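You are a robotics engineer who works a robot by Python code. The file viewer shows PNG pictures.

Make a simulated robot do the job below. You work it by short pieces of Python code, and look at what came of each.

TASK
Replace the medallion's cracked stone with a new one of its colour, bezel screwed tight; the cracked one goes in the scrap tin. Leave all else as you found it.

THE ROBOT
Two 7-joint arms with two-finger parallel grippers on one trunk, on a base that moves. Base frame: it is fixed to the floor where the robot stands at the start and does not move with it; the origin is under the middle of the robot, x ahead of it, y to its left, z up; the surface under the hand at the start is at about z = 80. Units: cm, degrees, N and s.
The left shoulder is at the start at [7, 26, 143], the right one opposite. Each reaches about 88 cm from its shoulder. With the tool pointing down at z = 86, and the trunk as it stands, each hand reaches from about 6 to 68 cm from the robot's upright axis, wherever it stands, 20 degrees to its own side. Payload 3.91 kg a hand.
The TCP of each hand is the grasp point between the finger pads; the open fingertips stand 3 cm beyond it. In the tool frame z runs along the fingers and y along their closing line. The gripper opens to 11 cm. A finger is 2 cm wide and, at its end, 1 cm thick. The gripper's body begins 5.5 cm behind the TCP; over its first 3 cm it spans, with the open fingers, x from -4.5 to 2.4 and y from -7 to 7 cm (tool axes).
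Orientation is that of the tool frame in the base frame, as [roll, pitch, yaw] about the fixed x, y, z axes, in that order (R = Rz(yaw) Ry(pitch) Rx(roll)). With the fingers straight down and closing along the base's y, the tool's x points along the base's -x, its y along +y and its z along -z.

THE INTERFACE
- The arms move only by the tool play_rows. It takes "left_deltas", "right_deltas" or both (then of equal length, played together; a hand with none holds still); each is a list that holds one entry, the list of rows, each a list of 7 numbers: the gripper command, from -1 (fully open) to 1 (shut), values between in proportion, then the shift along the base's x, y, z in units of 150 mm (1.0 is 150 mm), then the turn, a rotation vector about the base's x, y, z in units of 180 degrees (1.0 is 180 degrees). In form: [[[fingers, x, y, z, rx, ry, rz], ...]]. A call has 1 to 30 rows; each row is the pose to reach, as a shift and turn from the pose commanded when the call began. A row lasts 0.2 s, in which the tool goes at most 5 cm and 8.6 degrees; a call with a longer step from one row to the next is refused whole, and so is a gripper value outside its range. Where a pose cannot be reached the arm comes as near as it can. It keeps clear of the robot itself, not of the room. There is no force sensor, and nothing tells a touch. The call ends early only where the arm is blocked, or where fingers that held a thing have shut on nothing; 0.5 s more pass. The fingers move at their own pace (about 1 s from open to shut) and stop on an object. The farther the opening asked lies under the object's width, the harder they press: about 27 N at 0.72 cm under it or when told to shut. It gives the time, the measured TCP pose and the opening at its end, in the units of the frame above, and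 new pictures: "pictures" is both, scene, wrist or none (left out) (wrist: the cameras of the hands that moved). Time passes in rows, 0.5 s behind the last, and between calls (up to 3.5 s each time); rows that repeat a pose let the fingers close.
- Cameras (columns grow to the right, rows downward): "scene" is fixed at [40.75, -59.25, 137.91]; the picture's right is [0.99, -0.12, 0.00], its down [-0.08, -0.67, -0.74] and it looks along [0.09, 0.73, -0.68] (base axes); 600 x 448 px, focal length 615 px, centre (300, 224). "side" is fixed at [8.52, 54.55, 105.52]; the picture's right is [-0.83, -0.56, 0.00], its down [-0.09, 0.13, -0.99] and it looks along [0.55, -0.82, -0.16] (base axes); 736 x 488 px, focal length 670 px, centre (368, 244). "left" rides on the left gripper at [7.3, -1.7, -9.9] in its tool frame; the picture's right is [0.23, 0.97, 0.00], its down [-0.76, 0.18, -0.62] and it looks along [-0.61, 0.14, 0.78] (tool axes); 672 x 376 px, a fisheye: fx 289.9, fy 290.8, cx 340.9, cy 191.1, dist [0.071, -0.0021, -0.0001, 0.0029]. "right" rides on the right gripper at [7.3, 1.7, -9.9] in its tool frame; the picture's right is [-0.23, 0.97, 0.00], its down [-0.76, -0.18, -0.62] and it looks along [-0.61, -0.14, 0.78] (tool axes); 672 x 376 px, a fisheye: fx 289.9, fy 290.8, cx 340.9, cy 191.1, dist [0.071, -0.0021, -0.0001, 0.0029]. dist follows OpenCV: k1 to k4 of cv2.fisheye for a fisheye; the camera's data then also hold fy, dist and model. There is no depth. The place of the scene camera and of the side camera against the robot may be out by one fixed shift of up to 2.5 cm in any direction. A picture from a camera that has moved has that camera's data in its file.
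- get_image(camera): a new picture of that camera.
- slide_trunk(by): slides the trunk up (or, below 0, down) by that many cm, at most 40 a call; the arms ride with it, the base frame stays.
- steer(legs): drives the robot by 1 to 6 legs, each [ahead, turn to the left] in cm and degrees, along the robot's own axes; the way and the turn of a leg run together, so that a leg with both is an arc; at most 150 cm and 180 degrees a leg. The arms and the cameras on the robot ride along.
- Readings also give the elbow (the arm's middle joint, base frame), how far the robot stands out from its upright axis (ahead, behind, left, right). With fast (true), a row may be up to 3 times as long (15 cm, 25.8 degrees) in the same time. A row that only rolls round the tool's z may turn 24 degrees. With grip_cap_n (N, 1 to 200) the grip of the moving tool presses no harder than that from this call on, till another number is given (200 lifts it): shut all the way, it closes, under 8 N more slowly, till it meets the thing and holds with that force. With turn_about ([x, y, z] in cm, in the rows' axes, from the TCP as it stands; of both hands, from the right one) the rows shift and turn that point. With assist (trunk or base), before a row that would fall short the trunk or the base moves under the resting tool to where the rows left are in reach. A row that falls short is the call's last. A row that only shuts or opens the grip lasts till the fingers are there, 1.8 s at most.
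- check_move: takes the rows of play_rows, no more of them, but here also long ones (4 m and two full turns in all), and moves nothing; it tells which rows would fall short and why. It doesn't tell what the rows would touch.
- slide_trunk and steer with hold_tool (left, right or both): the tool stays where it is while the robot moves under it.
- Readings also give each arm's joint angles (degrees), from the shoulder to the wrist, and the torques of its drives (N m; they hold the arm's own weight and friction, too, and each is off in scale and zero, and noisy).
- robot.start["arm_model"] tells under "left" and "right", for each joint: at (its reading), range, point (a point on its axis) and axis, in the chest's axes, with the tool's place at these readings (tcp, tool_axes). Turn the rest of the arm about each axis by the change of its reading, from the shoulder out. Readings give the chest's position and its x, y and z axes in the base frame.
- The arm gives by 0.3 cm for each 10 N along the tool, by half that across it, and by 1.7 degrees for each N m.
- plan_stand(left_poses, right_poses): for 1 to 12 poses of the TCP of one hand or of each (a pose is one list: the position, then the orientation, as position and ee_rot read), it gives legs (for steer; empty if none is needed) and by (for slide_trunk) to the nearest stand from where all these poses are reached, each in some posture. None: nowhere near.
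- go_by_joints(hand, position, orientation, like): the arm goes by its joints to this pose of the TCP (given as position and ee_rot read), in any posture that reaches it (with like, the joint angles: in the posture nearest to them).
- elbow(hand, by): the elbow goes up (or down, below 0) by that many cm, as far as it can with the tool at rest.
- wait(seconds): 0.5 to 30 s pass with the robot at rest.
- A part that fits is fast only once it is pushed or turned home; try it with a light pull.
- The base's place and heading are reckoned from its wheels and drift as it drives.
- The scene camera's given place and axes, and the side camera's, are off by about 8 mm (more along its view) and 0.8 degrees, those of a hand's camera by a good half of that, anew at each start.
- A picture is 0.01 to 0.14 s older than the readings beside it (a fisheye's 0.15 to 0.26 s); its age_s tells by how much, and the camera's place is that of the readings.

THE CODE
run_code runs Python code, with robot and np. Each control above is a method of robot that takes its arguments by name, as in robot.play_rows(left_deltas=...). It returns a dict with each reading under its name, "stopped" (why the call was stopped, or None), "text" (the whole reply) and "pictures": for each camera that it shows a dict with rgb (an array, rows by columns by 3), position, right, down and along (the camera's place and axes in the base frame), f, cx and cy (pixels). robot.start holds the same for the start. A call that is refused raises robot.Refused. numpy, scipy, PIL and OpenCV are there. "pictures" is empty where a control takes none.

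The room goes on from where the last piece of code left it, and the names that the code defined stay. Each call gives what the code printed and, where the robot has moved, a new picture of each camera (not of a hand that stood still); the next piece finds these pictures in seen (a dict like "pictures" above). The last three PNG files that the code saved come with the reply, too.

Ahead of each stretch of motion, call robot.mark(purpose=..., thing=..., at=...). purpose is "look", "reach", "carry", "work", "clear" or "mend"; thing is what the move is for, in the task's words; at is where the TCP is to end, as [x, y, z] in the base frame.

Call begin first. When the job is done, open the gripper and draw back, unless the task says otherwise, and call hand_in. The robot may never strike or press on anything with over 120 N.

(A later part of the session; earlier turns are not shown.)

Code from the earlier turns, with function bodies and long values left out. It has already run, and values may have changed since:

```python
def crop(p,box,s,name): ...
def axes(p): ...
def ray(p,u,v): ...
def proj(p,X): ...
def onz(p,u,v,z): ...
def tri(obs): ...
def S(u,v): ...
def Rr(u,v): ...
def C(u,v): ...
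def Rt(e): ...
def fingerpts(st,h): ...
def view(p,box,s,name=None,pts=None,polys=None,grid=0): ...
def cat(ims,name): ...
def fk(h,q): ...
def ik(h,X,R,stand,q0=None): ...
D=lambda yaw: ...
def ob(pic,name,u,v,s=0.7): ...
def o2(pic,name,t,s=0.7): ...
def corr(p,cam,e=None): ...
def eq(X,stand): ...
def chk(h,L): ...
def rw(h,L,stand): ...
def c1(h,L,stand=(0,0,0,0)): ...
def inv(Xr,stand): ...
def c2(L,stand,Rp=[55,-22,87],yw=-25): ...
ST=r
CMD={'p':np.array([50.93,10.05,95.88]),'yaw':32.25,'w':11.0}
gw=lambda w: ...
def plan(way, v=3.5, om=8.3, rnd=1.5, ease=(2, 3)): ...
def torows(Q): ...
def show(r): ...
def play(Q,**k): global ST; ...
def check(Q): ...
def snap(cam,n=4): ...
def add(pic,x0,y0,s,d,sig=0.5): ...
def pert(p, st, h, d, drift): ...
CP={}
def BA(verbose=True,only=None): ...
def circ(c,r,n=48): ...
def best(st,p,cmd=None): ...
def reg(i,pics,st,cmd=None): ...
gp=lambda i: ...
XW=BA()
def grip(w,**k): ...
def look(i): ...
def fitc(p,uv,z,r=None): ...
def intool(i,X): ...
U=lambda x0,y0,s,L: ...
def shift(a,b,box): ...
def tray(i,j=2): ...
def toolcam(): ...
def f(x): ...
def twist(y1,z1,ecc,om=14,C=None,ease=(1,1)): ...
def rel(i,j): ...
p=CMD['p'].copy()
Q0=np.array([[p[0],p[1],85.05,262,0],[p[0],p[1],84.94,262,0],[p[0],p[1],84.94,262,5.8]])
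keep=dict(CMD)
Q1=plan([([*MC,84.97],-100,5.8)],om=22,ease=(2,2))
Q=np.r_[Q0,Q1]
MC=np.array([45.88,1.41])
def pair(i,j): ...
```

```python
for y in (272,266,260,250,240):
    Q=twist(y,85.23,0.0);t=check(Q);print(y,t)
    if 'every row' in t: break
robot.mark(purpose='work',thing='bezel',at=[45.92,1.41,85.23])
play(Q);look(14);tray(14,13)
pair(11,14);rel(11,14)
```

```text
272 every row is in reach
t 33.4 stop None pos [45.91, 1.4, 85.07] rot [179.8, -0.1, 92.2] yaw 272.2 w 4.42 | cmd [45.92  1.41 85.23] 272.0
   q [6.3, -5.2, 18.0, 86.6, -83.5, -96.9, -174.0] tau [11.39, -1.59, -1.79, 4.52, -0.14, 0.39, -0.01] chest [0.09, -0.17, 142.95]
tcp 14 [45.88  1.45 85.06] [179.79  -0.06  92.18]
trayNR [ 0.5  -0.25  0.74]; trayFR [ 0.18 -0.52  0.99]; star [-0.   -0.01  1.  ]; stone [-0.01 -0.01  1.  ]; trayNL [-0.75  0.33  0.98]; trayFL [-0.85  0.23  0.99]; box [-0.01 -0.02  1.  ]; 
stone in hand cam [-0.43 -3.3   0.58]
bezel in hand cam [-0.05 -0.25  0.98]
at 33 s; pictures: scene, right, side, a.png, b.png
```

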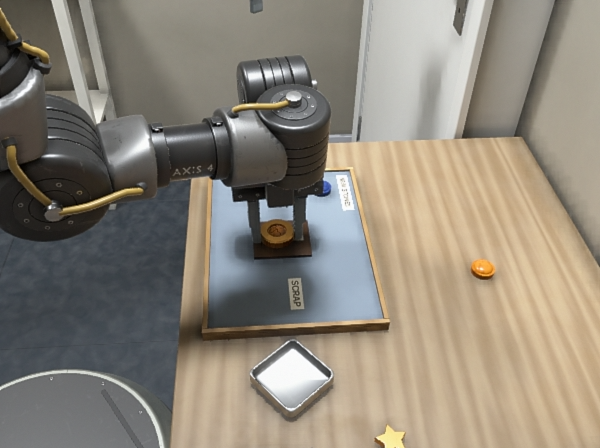

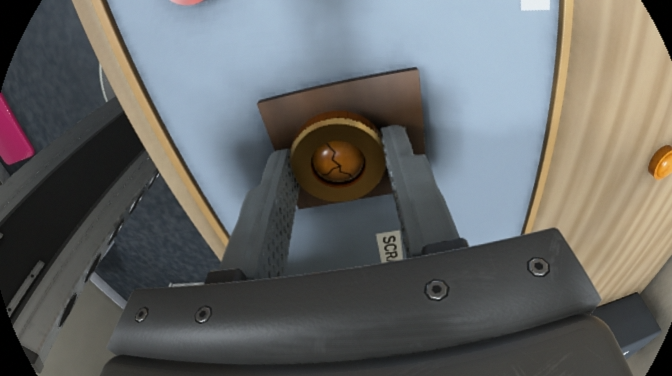

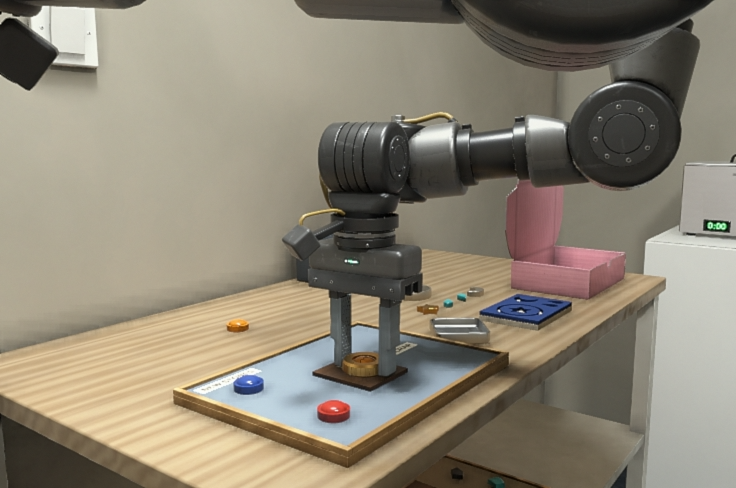

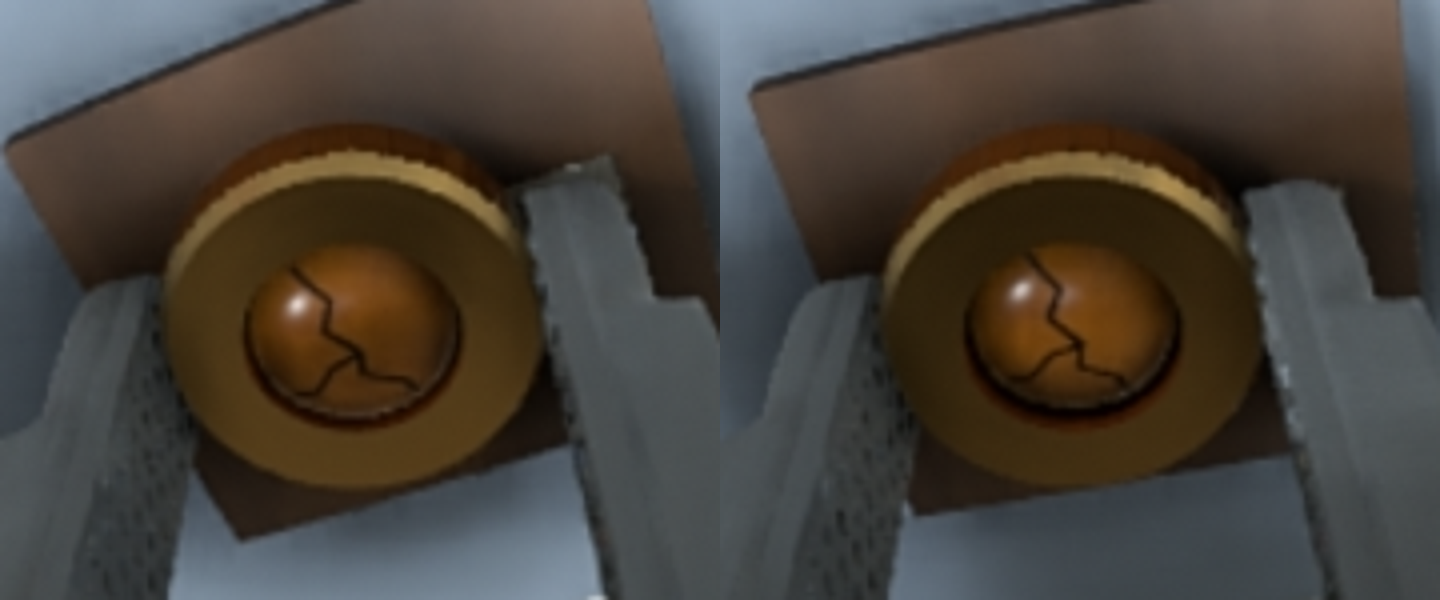

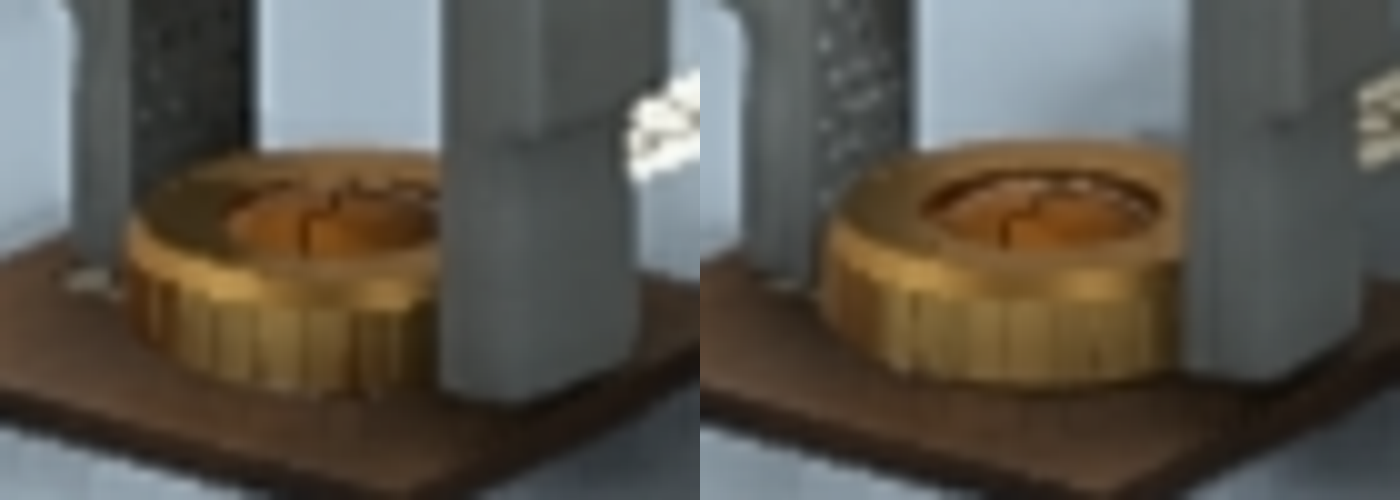

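```python
p=CMD['p'].copy()
robot.mark(purpose='carry',thing='bezel',at=[p[0],p[1],85.6])
Q=np.array([[p[0],p[1],85.4,272,0],[p[0],p[1],85.6,272,0]]);print(check(Q))
play(Q);look(15);tray(15,14);pair(14,15)
```

```text
right hand would fall short: row 1, 2 (row 1: joint 5, 7 at its end (1 is at the shoulder); short by 0.4 cm and 0.0 degrees; another posture of the arm reaches the last pose; with assist the robot looks for a place from which the rows are in reach)
t 33.7 stop None pos [45.9, 1.4, 85.07] rot [179.8, 0.0, 92.2] yaw 272.2 w 4.42 | cmd [45.92  1.41 85.6 ] 272.0
   q [6.3, -5.2, 17.9, 86.5, -83.4, -97.0, -173.9] tau [11.21, -1.66, -2.17, 5.62, 0.0, 0.56, 0.07] chest [0.05, -0.13, 142.94]
tcp 15 [45.88  1.45 85.06] [179.78   0.04  92.14]
trayNR [-0.08 -0.06  0.99]; trayFR [-0. -0.  1.]; star [0. 0. 1.]; stone [-0.01 -0.    1.  ]; trayNL [-0.02  0.01  1.  ]; trayFL [0. 0. 1.]; box [ 0.01 -0.01  1.  ];
at 34 s; pictures: scene, side, a.png, b.png
```

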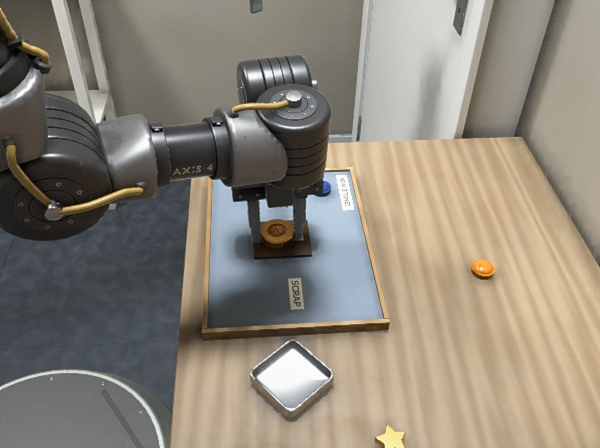

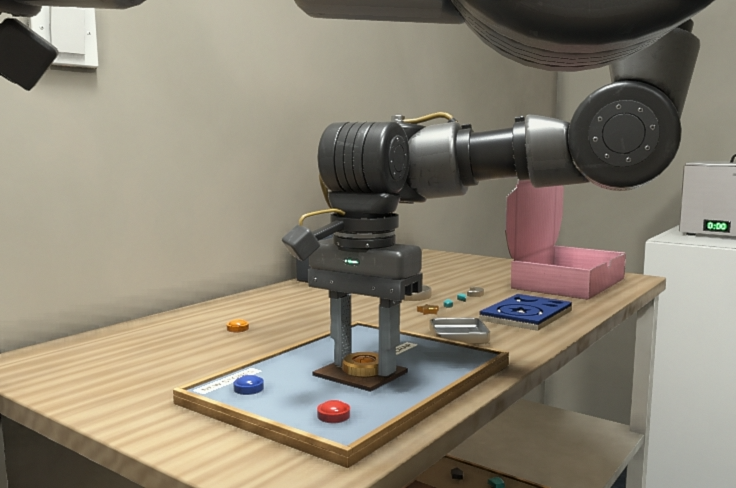

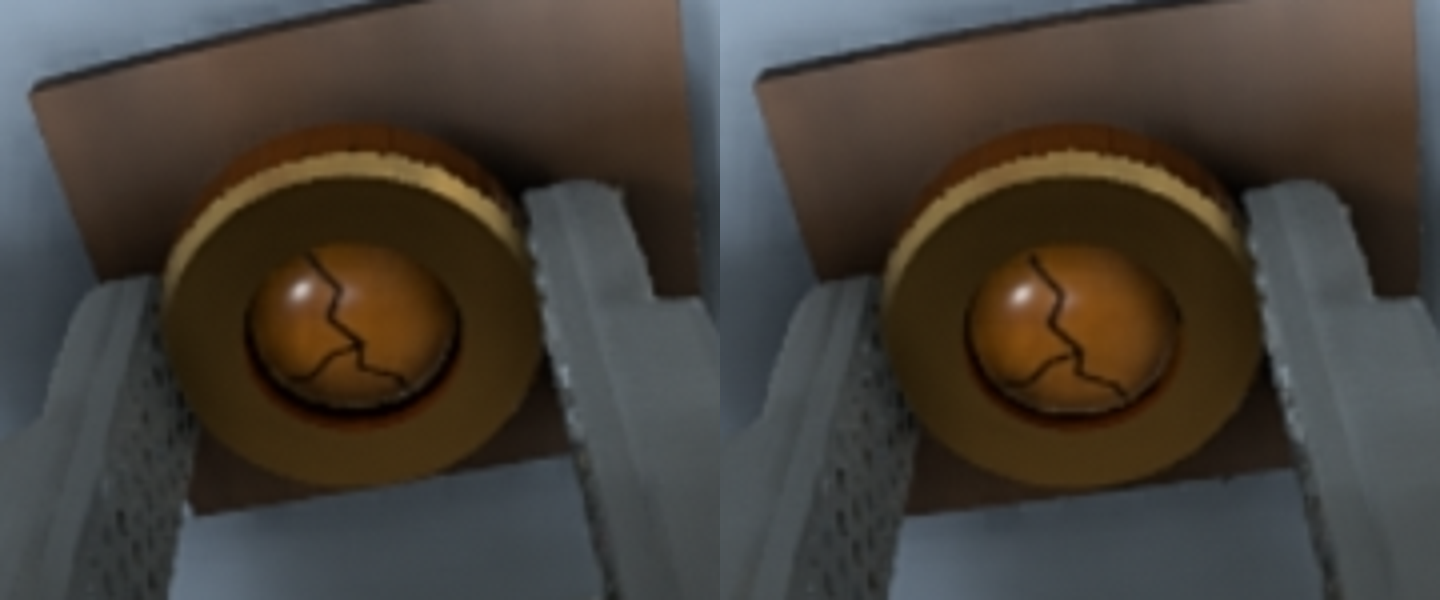

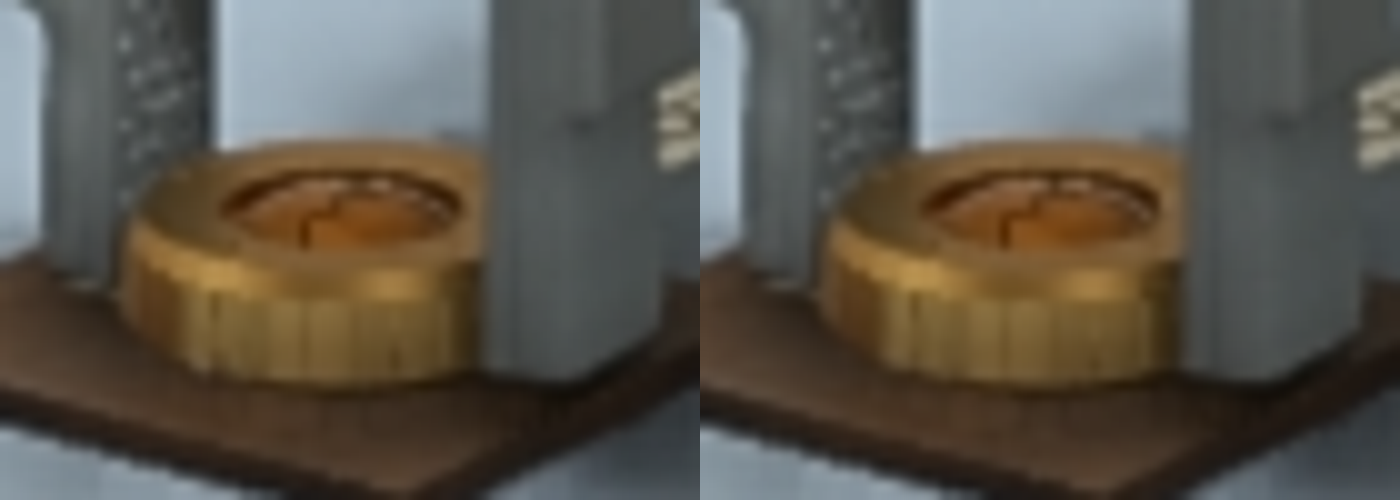

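```python
print(ST['text'][:400])
CMD['p']=np.array([45.92,1.41,85.07]);p=CMD['p'].copy()
for dz,dy in((0,0),(1,0),(0.5,-2),(0.5,-3),(0.5,-4)): print(dz,dy,check(np.array([[p[0],p[1],p[2]+dz,272+dy,0]]))[:150])
```

```text
time_s: 33.7
left_position: [42.99, 46.34, 98.54]
left_ee_rot: [180.0, 0.0, -147.7]
left_width: 11.01
left_joint angles: [34.4, -5.8, -8.6, 68.1, 0.7, -102.8, 9.7]
left_joint torques: [19.78, 0.68, -2.14, 5.8, -0.06, -0.14, -0.07]
left_elbow: [14.45, 34.77, 113.79]
right_position: [45.9, 1.4, 85.07]
right_ee_rot: [179.8, 0.0, 92.2]
right_width: 4.42
right_joint angles: [6.3, -5.2, 17.9, 86.5, -83.
0 0 every row is in reach
1 0 right hand would fall short: row 1 (row 1: joint 5, 7 at its end (1 is at the shoulder); short by 1.0 cm and 0.0 degrees; another posture of the arm r
0.5 -2 every row is in reach
0.5 -3 every row is in reach
0.5 -4 every row is in reach
at 34 s; pictures: scene, side
```

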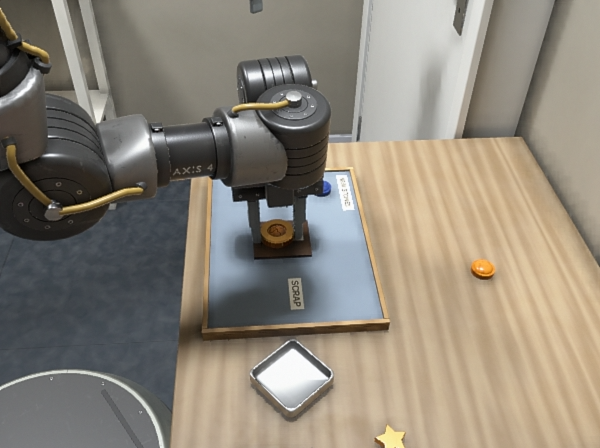

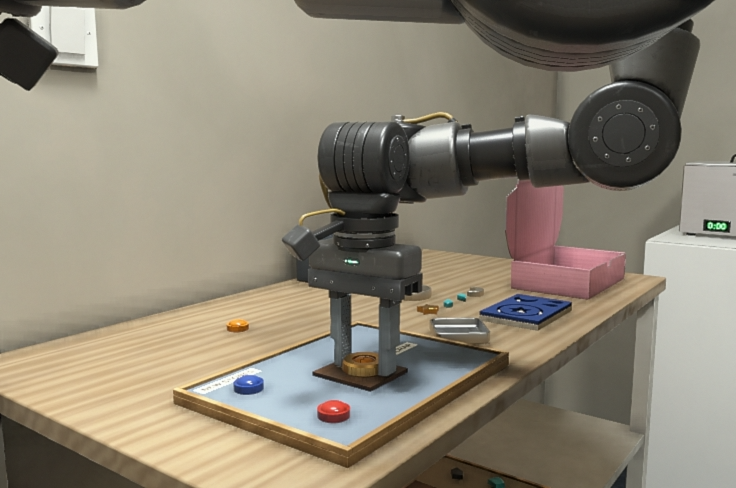

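```python
robot.mark(purpose='carry',thing='bezel',at=[p[0],p[1],85.5])
Q=np.array([[p[0],p[1],85.28,271,0],[p[0],p[1],85.5,270,0]]);t=check(Q);print(t)
if 'every row' in t:
    play(Q);look(16);tray(16,15);pair(15,16)
```

```text
every row is in reach
t 35.0 stop None pos [45.99, 1.55, 85.38] rot [179.5, 0.2, 89.8] yaw 269.8 w 4.42 | cmd [45.92  1.41 85.5 ] 270.0
   q [6.4, -6.0, 19.0, 87.3, -83.6, -98.1, -172.5] tau [10.93, -0.75, -1.33, 5.15, -0.02, -0.1, 0.01] chest [-0.01, 0.06, 143.0]
tcp 16 [45.96  1.56 85.34] [179.51   0.15  89.82]
trayNR [ 0.11 -0.25  0.96]; trayFR [-0.02 -0.12  0.99]; star [ 0.   -0.01  1.  ]; stone [-0.03 -0.04  1.  ]; trayNL [-0.22  0.09  0.99]; trayFL [-0.19  0.01  0.99]; box [-0.01  0.01  1.  ];
at 35 s; pictures: scene, right, side, a.png, b.png
```

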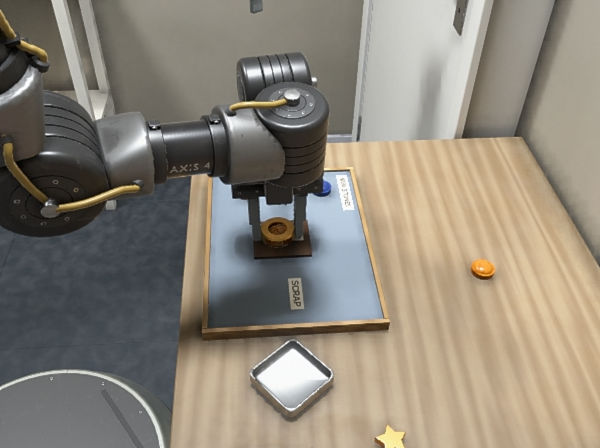

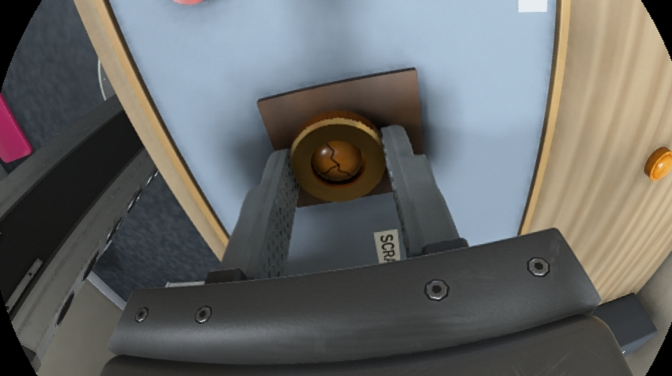

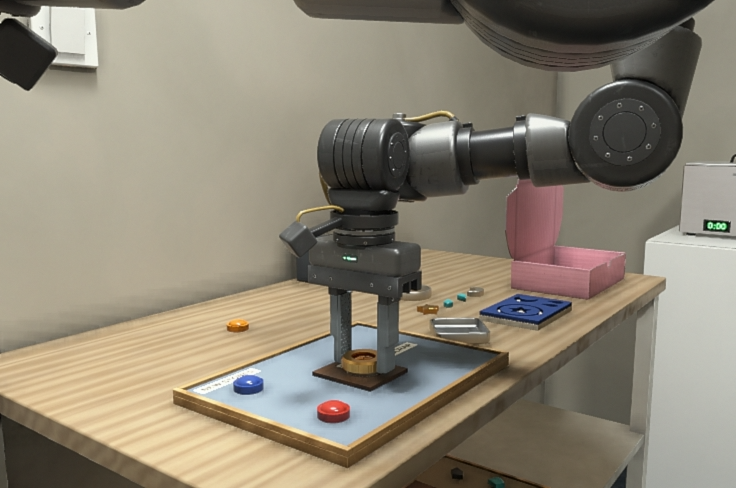

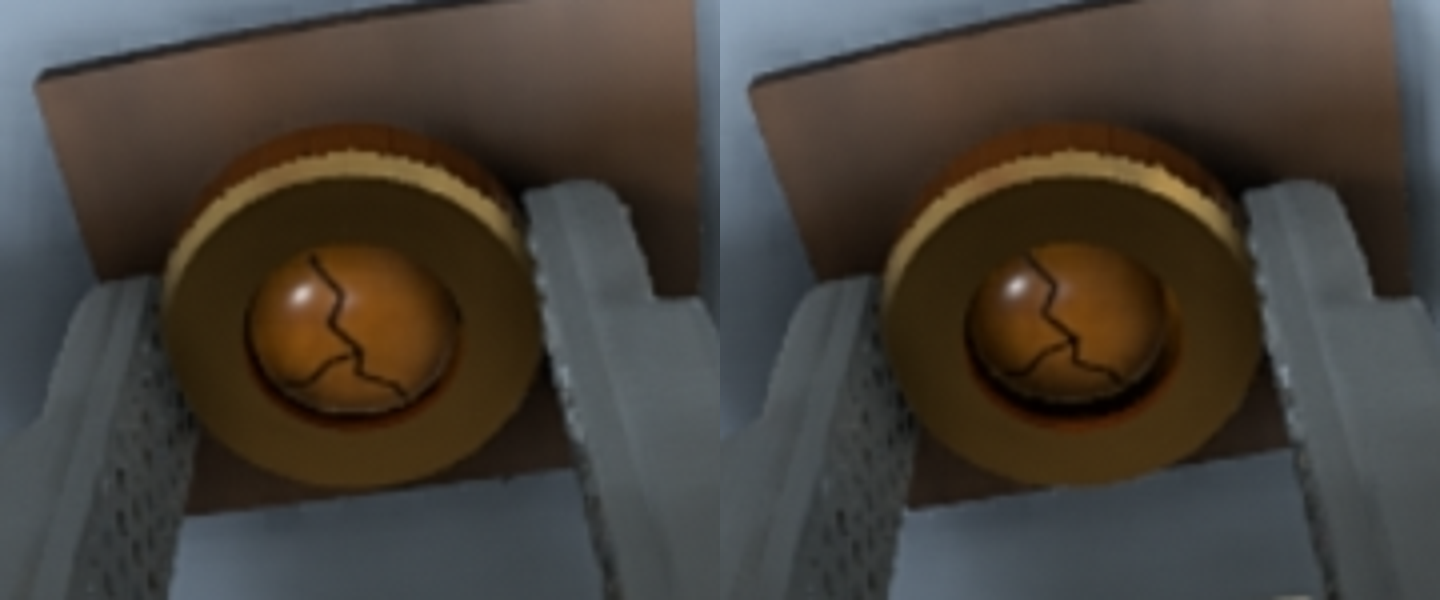

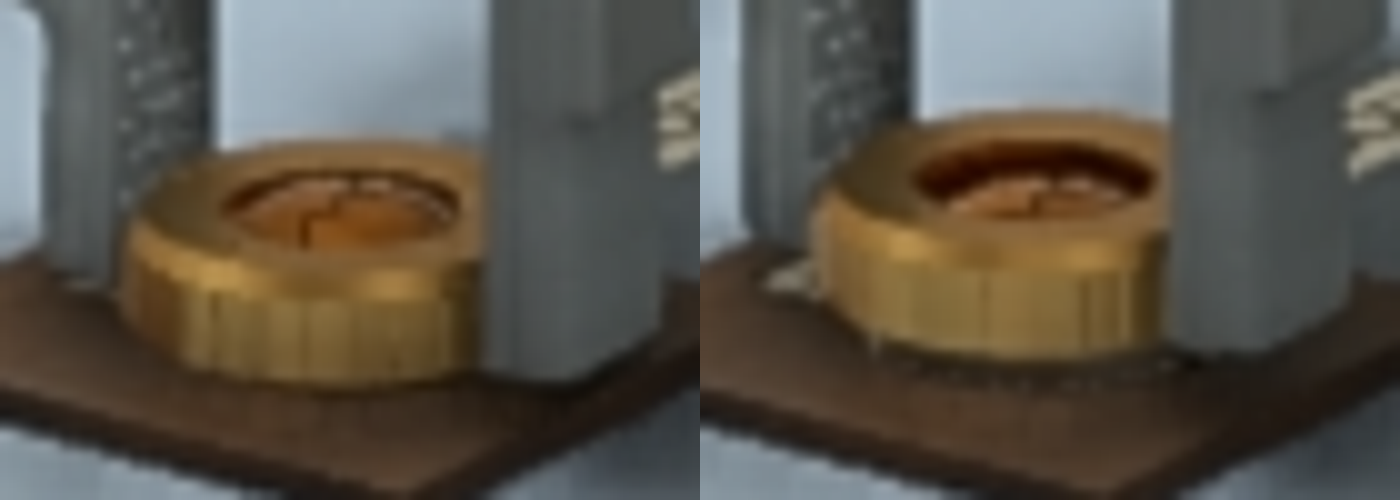

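```python
BP=np.array([53.2,-7.2])
p=CMD['p'].copy()
Q0=np.array([[p[0],p[1],85.85,268,0],[p[0],p[1],86.35,264,0],[p[0],p[1],86.95,258,0]])
def chain(*parts):
    keep=dict(CMD);out=[]
    for f in parts:
        Q=np.array(f() if callable(f) else f,float);out.append(Q);CMD.update(p=Q[-1,:3].copy(),yaw=Q[-1,3],w=Q[-1,4])
    CMD.update(keep);return np.concatenate(out)
Q=chain(Q0,lambda:plan([([p[0]+0.2,p[1]-0.3,87.7],248,0),([*BP,87.2],172,0),([*BP,85.4],170,0)],v=2.0,om=14,ease=(1,1)),[[*BP,84.8,170,0],[*BP,84.5,170,0],[*BP,84.37,170,0]])
print(Q);t=check(Q);print(t)
if 'every row' in t:
    robot.mark(purpose='carry',thing='bezel',at=[*BP,84.37])
    play(Q);look(17)
    cat([view(CP['r16'],(250,80,430,230),4),view(CP['r17'],(250,80,430,230),4)],'a.png')
    view(CP['si17'],(305,315,415,400),12,'b.png');view(CP['sc17'],(240,205,370,320),9,'c.png')
```

```text
[[ 45.92   1.41  85.85 268.     0.  ]
 [ 45.92   1.41  86.35 264.     0.  ]
 [ 45.92   1.41  86.95 258.     0.  ]
 [ 46.1    1.17  87.36 251.81   0.  ]
 [ 46.92   0.17  87.63 239.48   0.  ]
 [ 48.06  -1.17  87.56 227.17   0.  ]
 [ 49.21  -2.51  87.48 214.86   0.  ]
 [ 50.35  -3.86  87.4  202.56   0.  ]
 [ 51.5   -5.2   87.32 190.25   0.  ]
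 [ 52.62  -6.51  87.19 178.22   0.  ]
 [ 53.17  -7.17  86.25 171.22   0.  ]
 [ 53.2   -7.2   85.4  170.     0.  ]
 [ 53.2   -7.2   84.8  170.     0.  ]
 [ 53.2   -7.2   84.5  170.     0.  ]
 [ 53.2   -7.2   84.37 170.     0.  ]]
right hand would fall short: row 4 (row 4: the arm would meet the robot's body; short by 0.6 cm and 6.0 degrees; another posture of the arm reaches the last pose; with assist the robot looks for a place from which the rows are in reach)
at 35 s; pictures: scene, side
```

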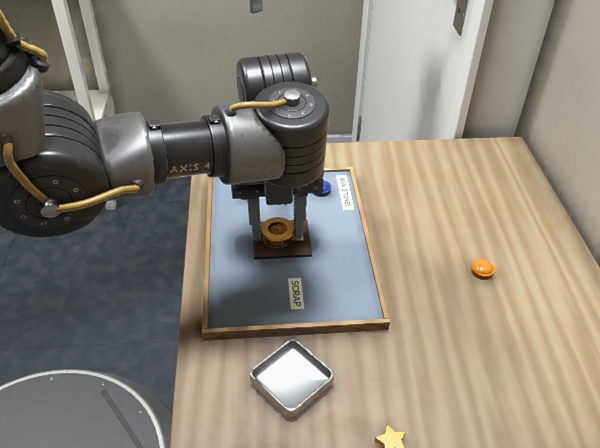

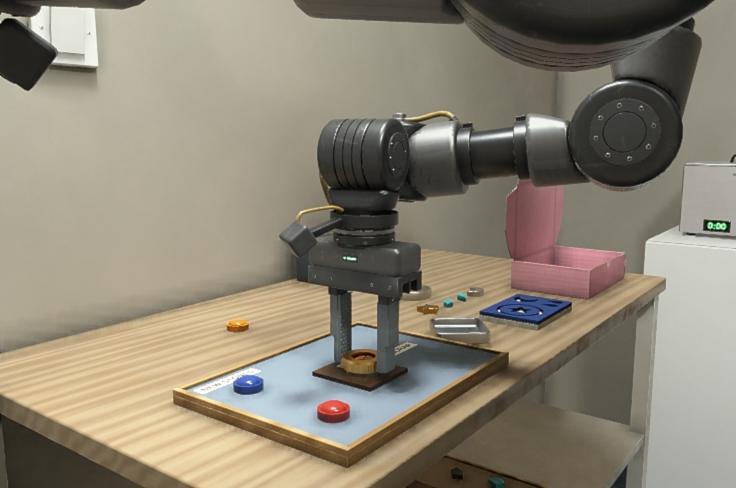

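```python
Q0=np.array([[p[0],p[1],85.85,266,0],[p[0],p[1],86.3,256,0],[p[0],p[1],86.8,243,0]])
Q=chain(Q0,lambda:plan([([p[0]+0.2,p[1]-0.3,87.4],230,0),([*BP,87.1],172,0),([*BP,85.4],170,0)],v=2.2,om=14,ease=(0,1)),[[*BP,84.8,170,0],[*BP,84.5,170,0],[*BP,84.37,170,0]])
t=check(Q);print(t)
if 'every row' in t:
    robot.mark(purpose='carry',thing='bezel',at=[*BP,84.37])
    play(Q);look(17)
    cat([view(CP['r16'],(250,80,430,230),4),view(CP['r17'],(250,80,430,230),4)],'a.png')
    view(CP['si17'],(295,305,415,400),11,'b.png');view(CP['sc17'],(240,205,370,320),9,'c.png')
```

```text
every row is in reach
Traceback (most recent call last):
  File "code41", line 7, in <module>
    play(Q);look(17)
    ~~~~^^^
  File "code16", line 28, in play
    Q=np.array(Q);r=robot.play_rows(right_deltas=[torows(Q)],**k);ST=r
                    ~~~~~~~~~~~~~~~^^^^^^^^^^^^^^^^^^^^^^^^^^^^^^
Refused: row 2 steps farther than a row can; nothing moved
at 35 s; pictures: scene, side
```

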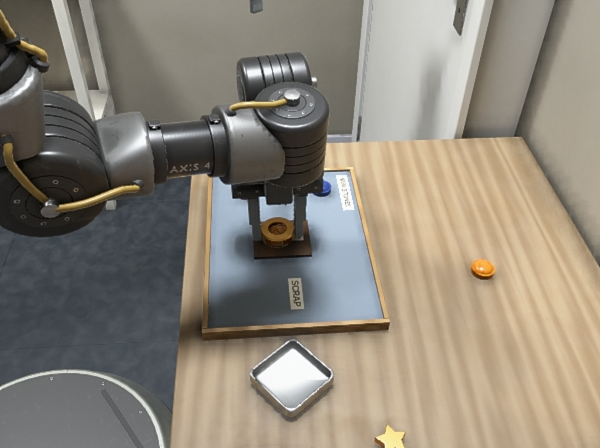

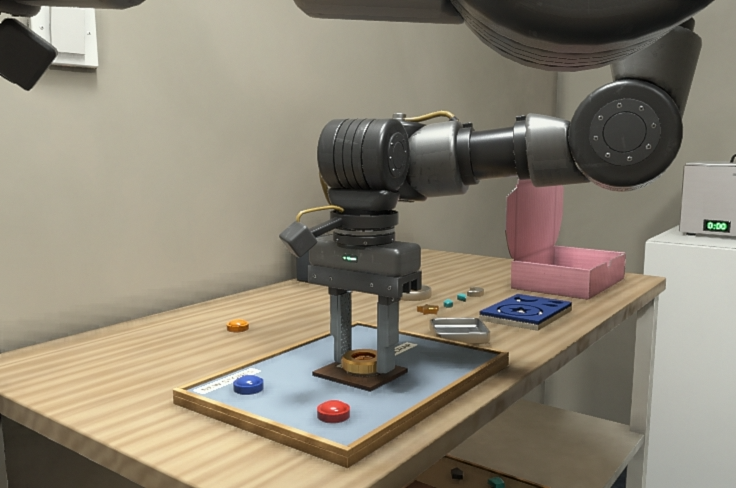

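```python
Q0=np.array([[p[0],p[1],85.85,266,0],[p[0],p[1],86.25,257.6,0],[p[0],p[1],86.6,249.2,0],[p[0],p[1],86.95,240.8,0]])
Q=chain(Q0,lambda:plan([([p[0]+0.2,p[1]-0.3,87.3],232.4,0),([*BP,87.1],180,0),([*BP,85.4],172,0)],v=2.2,om=8.4,ease=(0,1)),[[*BP,84.8,170,0],[*BP,84.5,170,0],[*BP,84.37,170,0]])
t=check(Q);print(t,len(Q))
if 'every row' in t:
    robot.mark(purpose='carry',thing='bezel',at=[*BP,84.37])
    play(Q);look(17)
    cat([view(CP['r16'],(250,80,430,230),4),view(CP['r17'],(250,80,430,230),4)],'a.png')
    view(CP['si17'],(295,305,415,400),11,'b.png');view(CP['sc17'],(240,205,370,320),9,'c.png')
```

```text
every row is in reach 16
t 38.6 stop None pos [53.21, -7.01, 84.36] rot [179.8, 0.1, -10.1] yaw 169.9 w 4.42 | cmd [53.2  -7.2  84.37] 170.0
   q [4.1, 0.2, 23.3, 87.9, -40.9, -92.5, -120.2] tau [10.49, 3.19, -1.04, 5.75, -0.04, 0.0, 0.05] chest [0.02, -0.05, 142.98]
tcp 17 [53.17 -6.98 84.39] [179.76   0.08 -10.1 ]
at 39 s; pictures: scene, right, side, a.png, b.png, c.png
```

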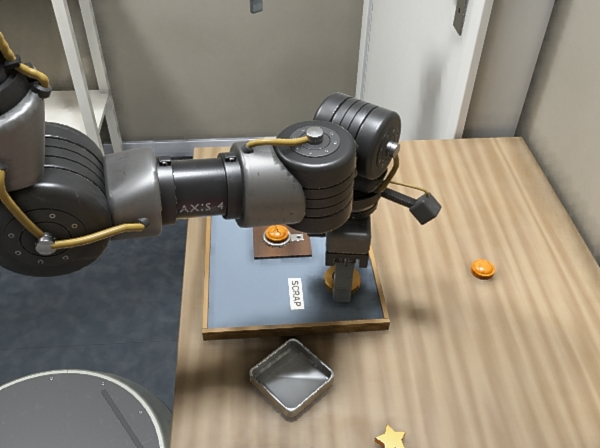

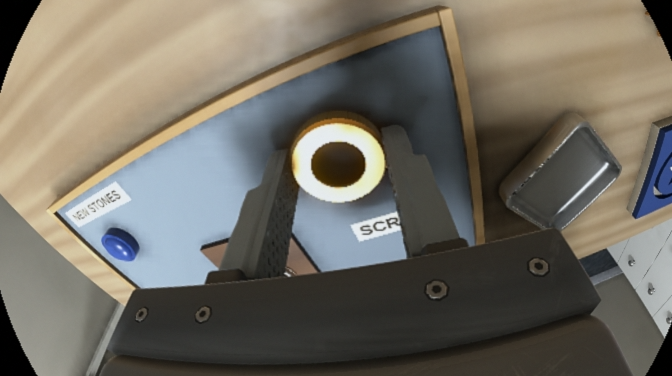

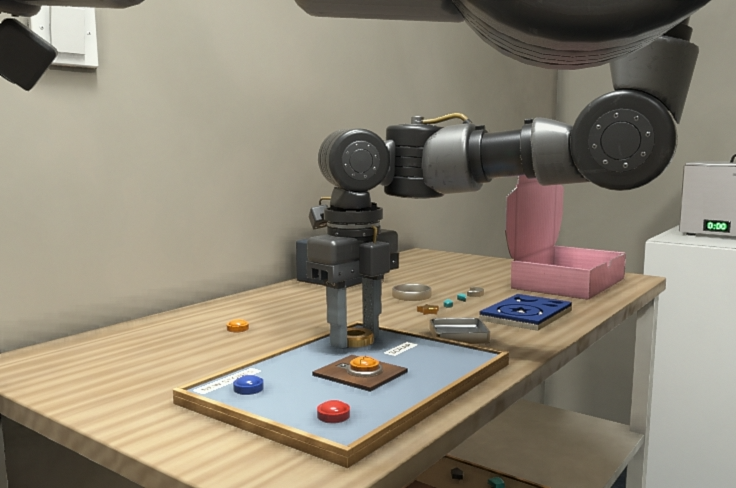

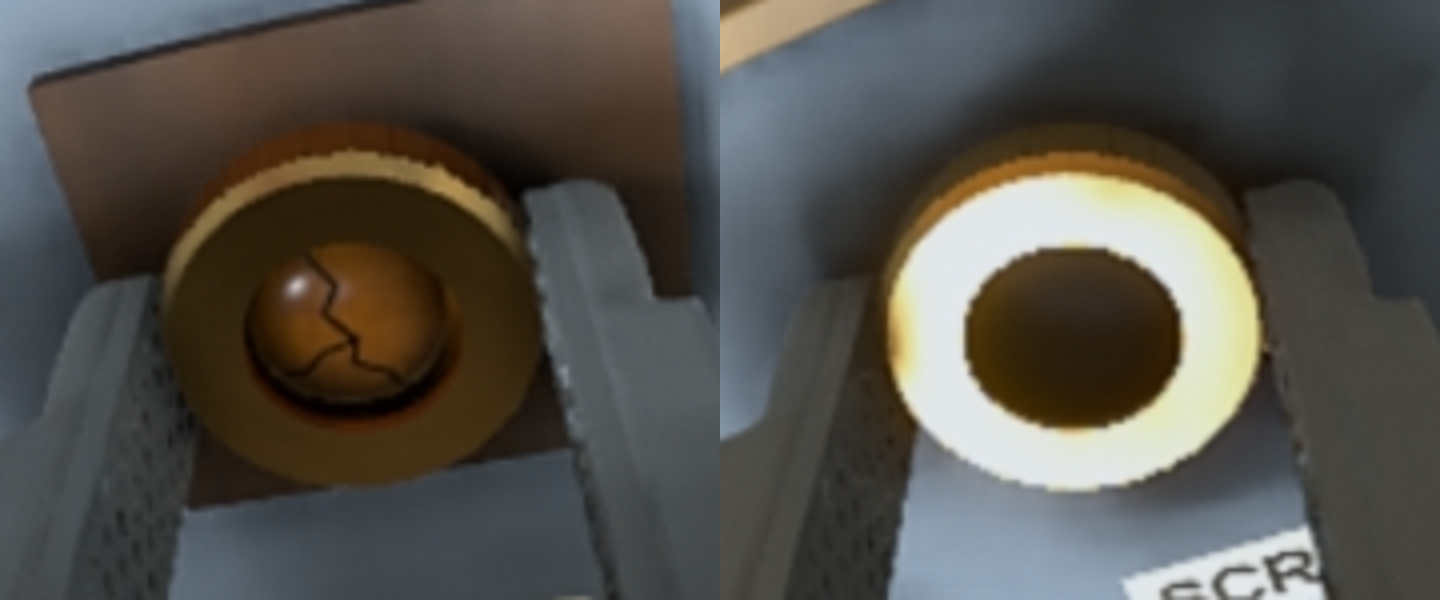

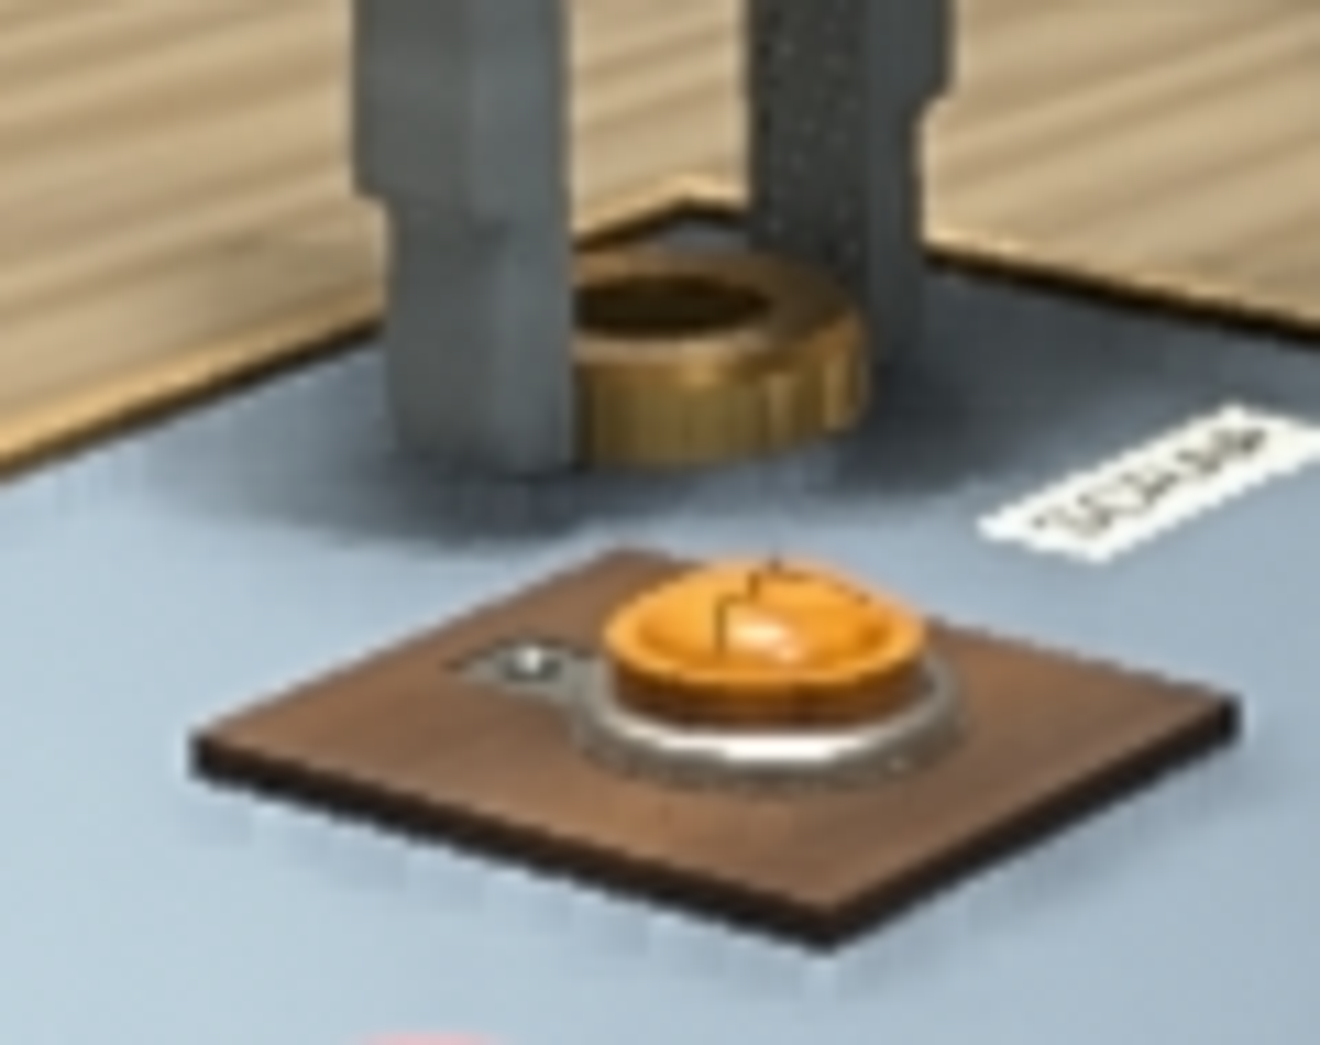

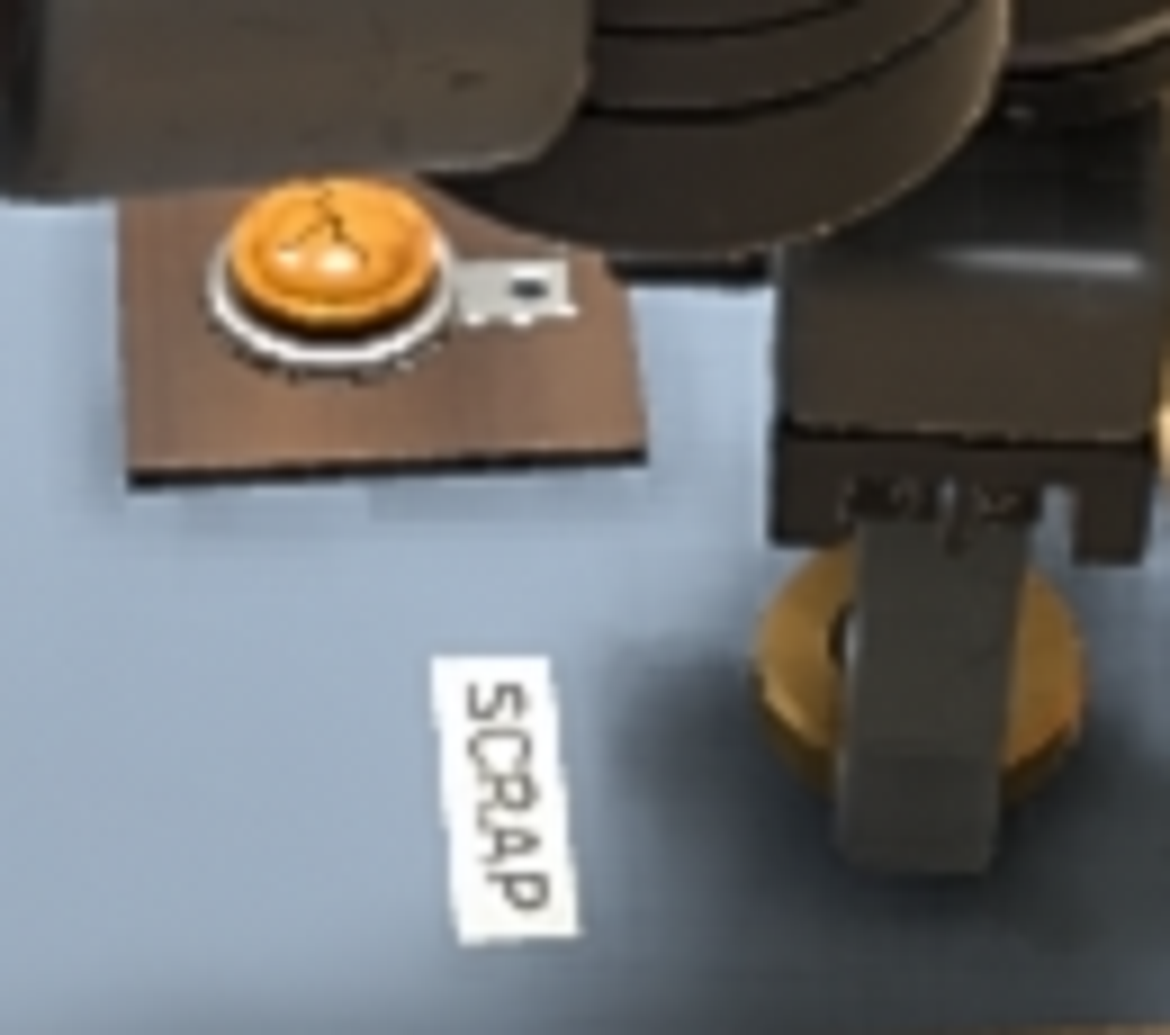

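```python
reg(17,seen,ST)
s_,c_=CP['si17'],CP['sc17']
print('girdle top centre',tri([(s_,295+766/11,305+632/11),(c_,240+333/9,205+255/9)]))
print('collar top centre',tri([(s_,295+769/11,305+692/11),(c_,240+332/9,205+285/9)]))
print('block',onz(s_,295+192/11,305+738/11,81.65),onz(s_,295+826/11,305+915/11,81.65),onz(s_,295+1240/11,305+705/11,81.65),onz(c_,240+126/9,205+472/9,81.65),onz(c_,240+648/9,205+450/9,81.65))
c=np.array([45.9,1.52]);pl=[circ([*c,82.6],1.5),circ([*c,82.0],1.8),circ([*c,81.65],1.9),circ([53.17,-7.0,81.2],2.3)]
cat([view(s_,(335,315,390,385),14,polys=pl),view(c_,(250,210,310,260),14,polys=pl)],'a.png')
print('red',onz(s_,333.8,407.5,82.0),onz(CP['sc12'],245.5,189.5,82.0))
c=XW['new'][:2];pl=[circ([*c,80.8],1.5),circ([*c,80.0],1.5)]
cat([view(s_,(220,310,255,340),20,polys=pl),view(c_,(465,253,500,285),20,polys=pl)],'b.png')
view(s_,(310,392,358,430),20,'c.png')
```

```text
tcp 17 [53.17 -6.98 84.39] [179.76   0.08 -10.1 ]
girdle top centre (array([45.92,  1.46, 82.57]), array([0.05, 0.05]))
collar top centre (array([45.9 ,  1.44, 81.97]), array([0.05, 0.05]))
block [50.35  4.76 81.65] [42.78  5.17 81.65] [42.49 -1.52 81.65] [42.6  -1.82 81.65] [50.1  -2.17 81.65]
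red [42.4  11.56 82.  ] [42.23 11.72 82.  ]
at 39 s; pictures: a.png, b.png, c.png
```

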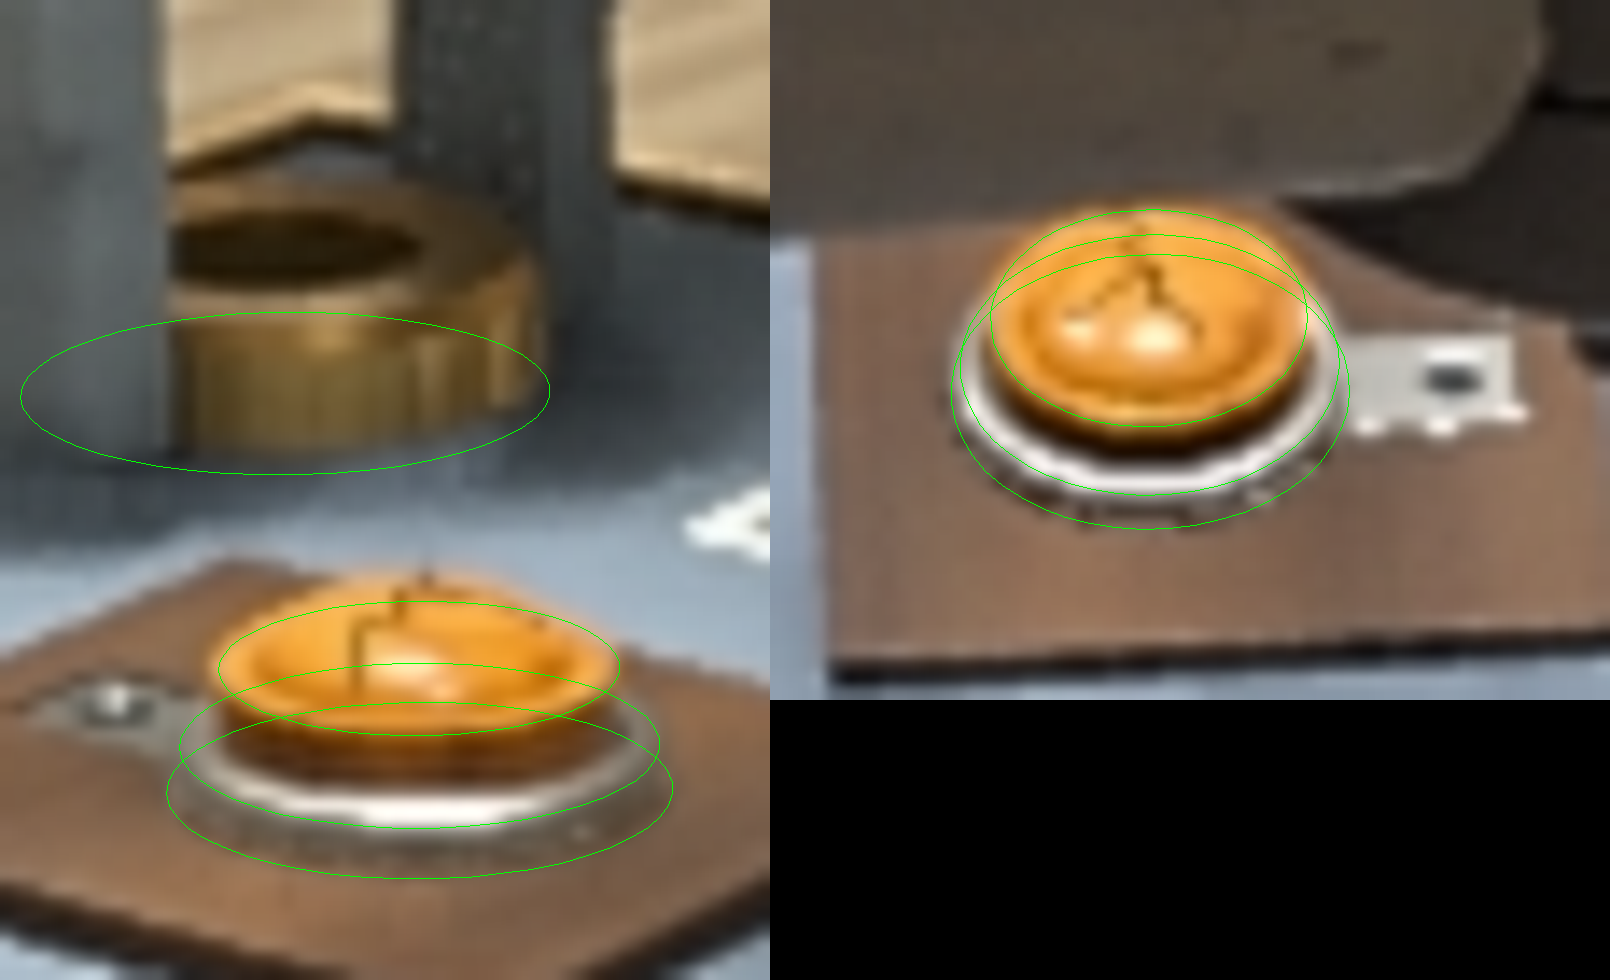

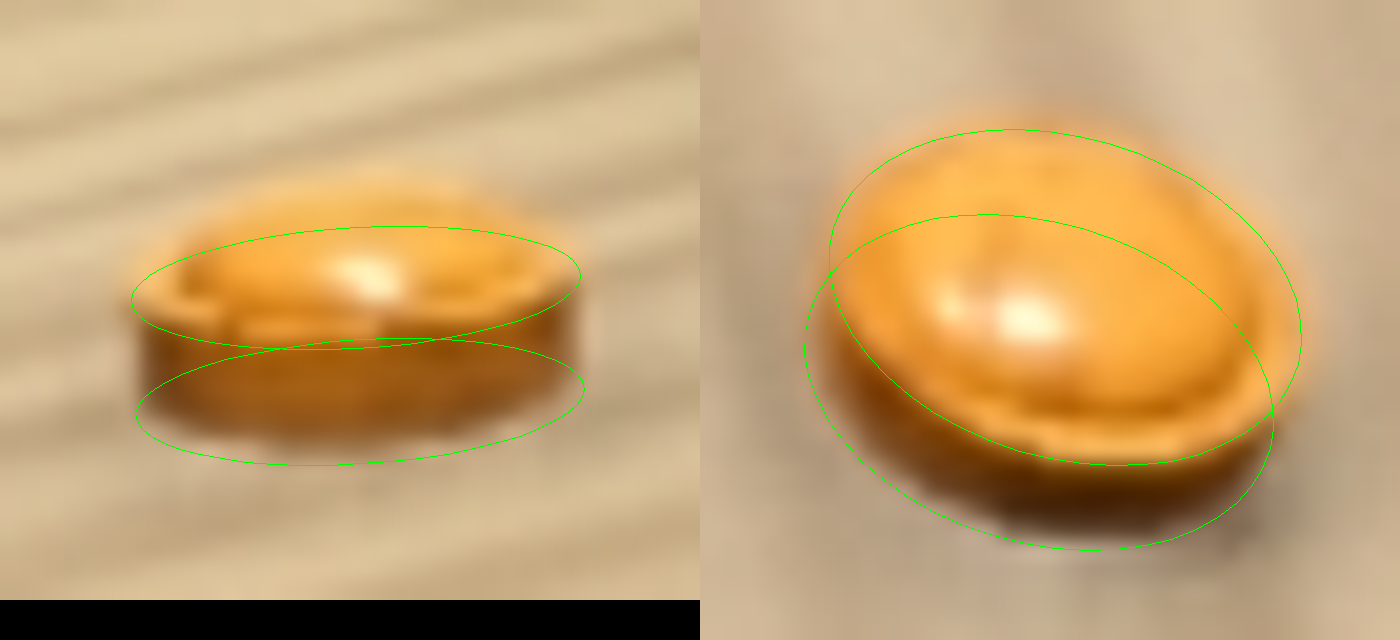

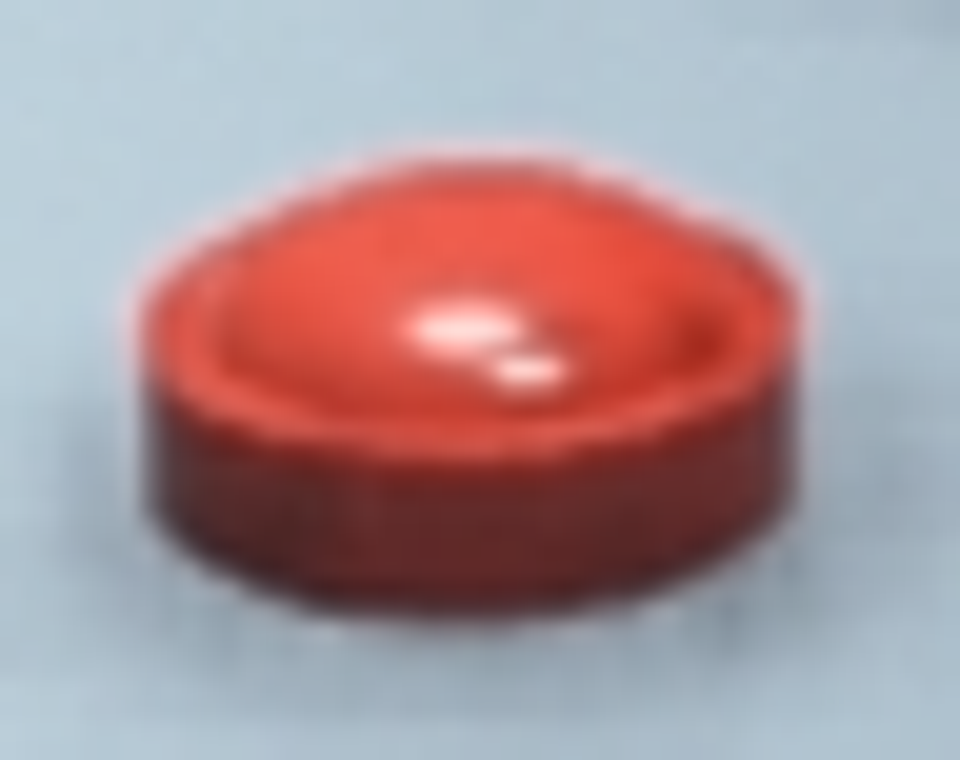

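```python
CMD['p']=CMD['p']+[0,0.15,-0.05];p=CMD['p'].copy();BPc=p.copy()
SC=np.array([45.91,1.48])
Q=chain([[p[0],p[1],p[2]-0.08,170,0],[p[0],p[1],p[2]-0.08,170,5.7]],lambda:plan([([p[0],p[1],86.9],167,5.7),([*SC,87.2],146,4.6),([*SC,85.5],145,4.4)],v=2.2,om=8.3,ease=(1,1)),[[*SC,85.2,145,4.4]])
t=check(Q);print(t,len(Q))
if 'every row' in t:
    robot.mark(purpose='clear',thing='bezel',at=Q[1,:3].tolist());play(Q[:2])
    robot.mark(purpose='reach',thing='cracked stone',at=[*SC,85.1]);play(Q[2:])
```

```text
every row is in reach 12
t 39.3 stop None pos [53.23, -7.05, 84.23] rot [179.8, 0.1, -10.0] yaw 170.0 w 5.75 | cmd [53.2  -7.05 84.24] 170.0
   q [4.1, 0.4, 23.1, 87.6, -40.8, -92.3, -120.1] tau [10.31, 2.77, -0.94, 6.28, -0.19, -0.01, 0.0] chest [0.03, -0.06, 142.98]
t 41.6 stop None pos [45.87, 1.43, 85.17] rot [179.7, -0.3, -34.8] yaw 145.2 w 4.39 | cmd [45.91  1.48 85.2 ] 145.0
   q [-1.1, -2.0, 4.0, 95.1, -29.8, -94.7, -87.1] tau [9.06, -0.67, -0.89, 6.36, -0.14, 0.03, -0.05] chest [0.02, -0.08, 142.98]
at 42 s; pictures: scene, right, side
```

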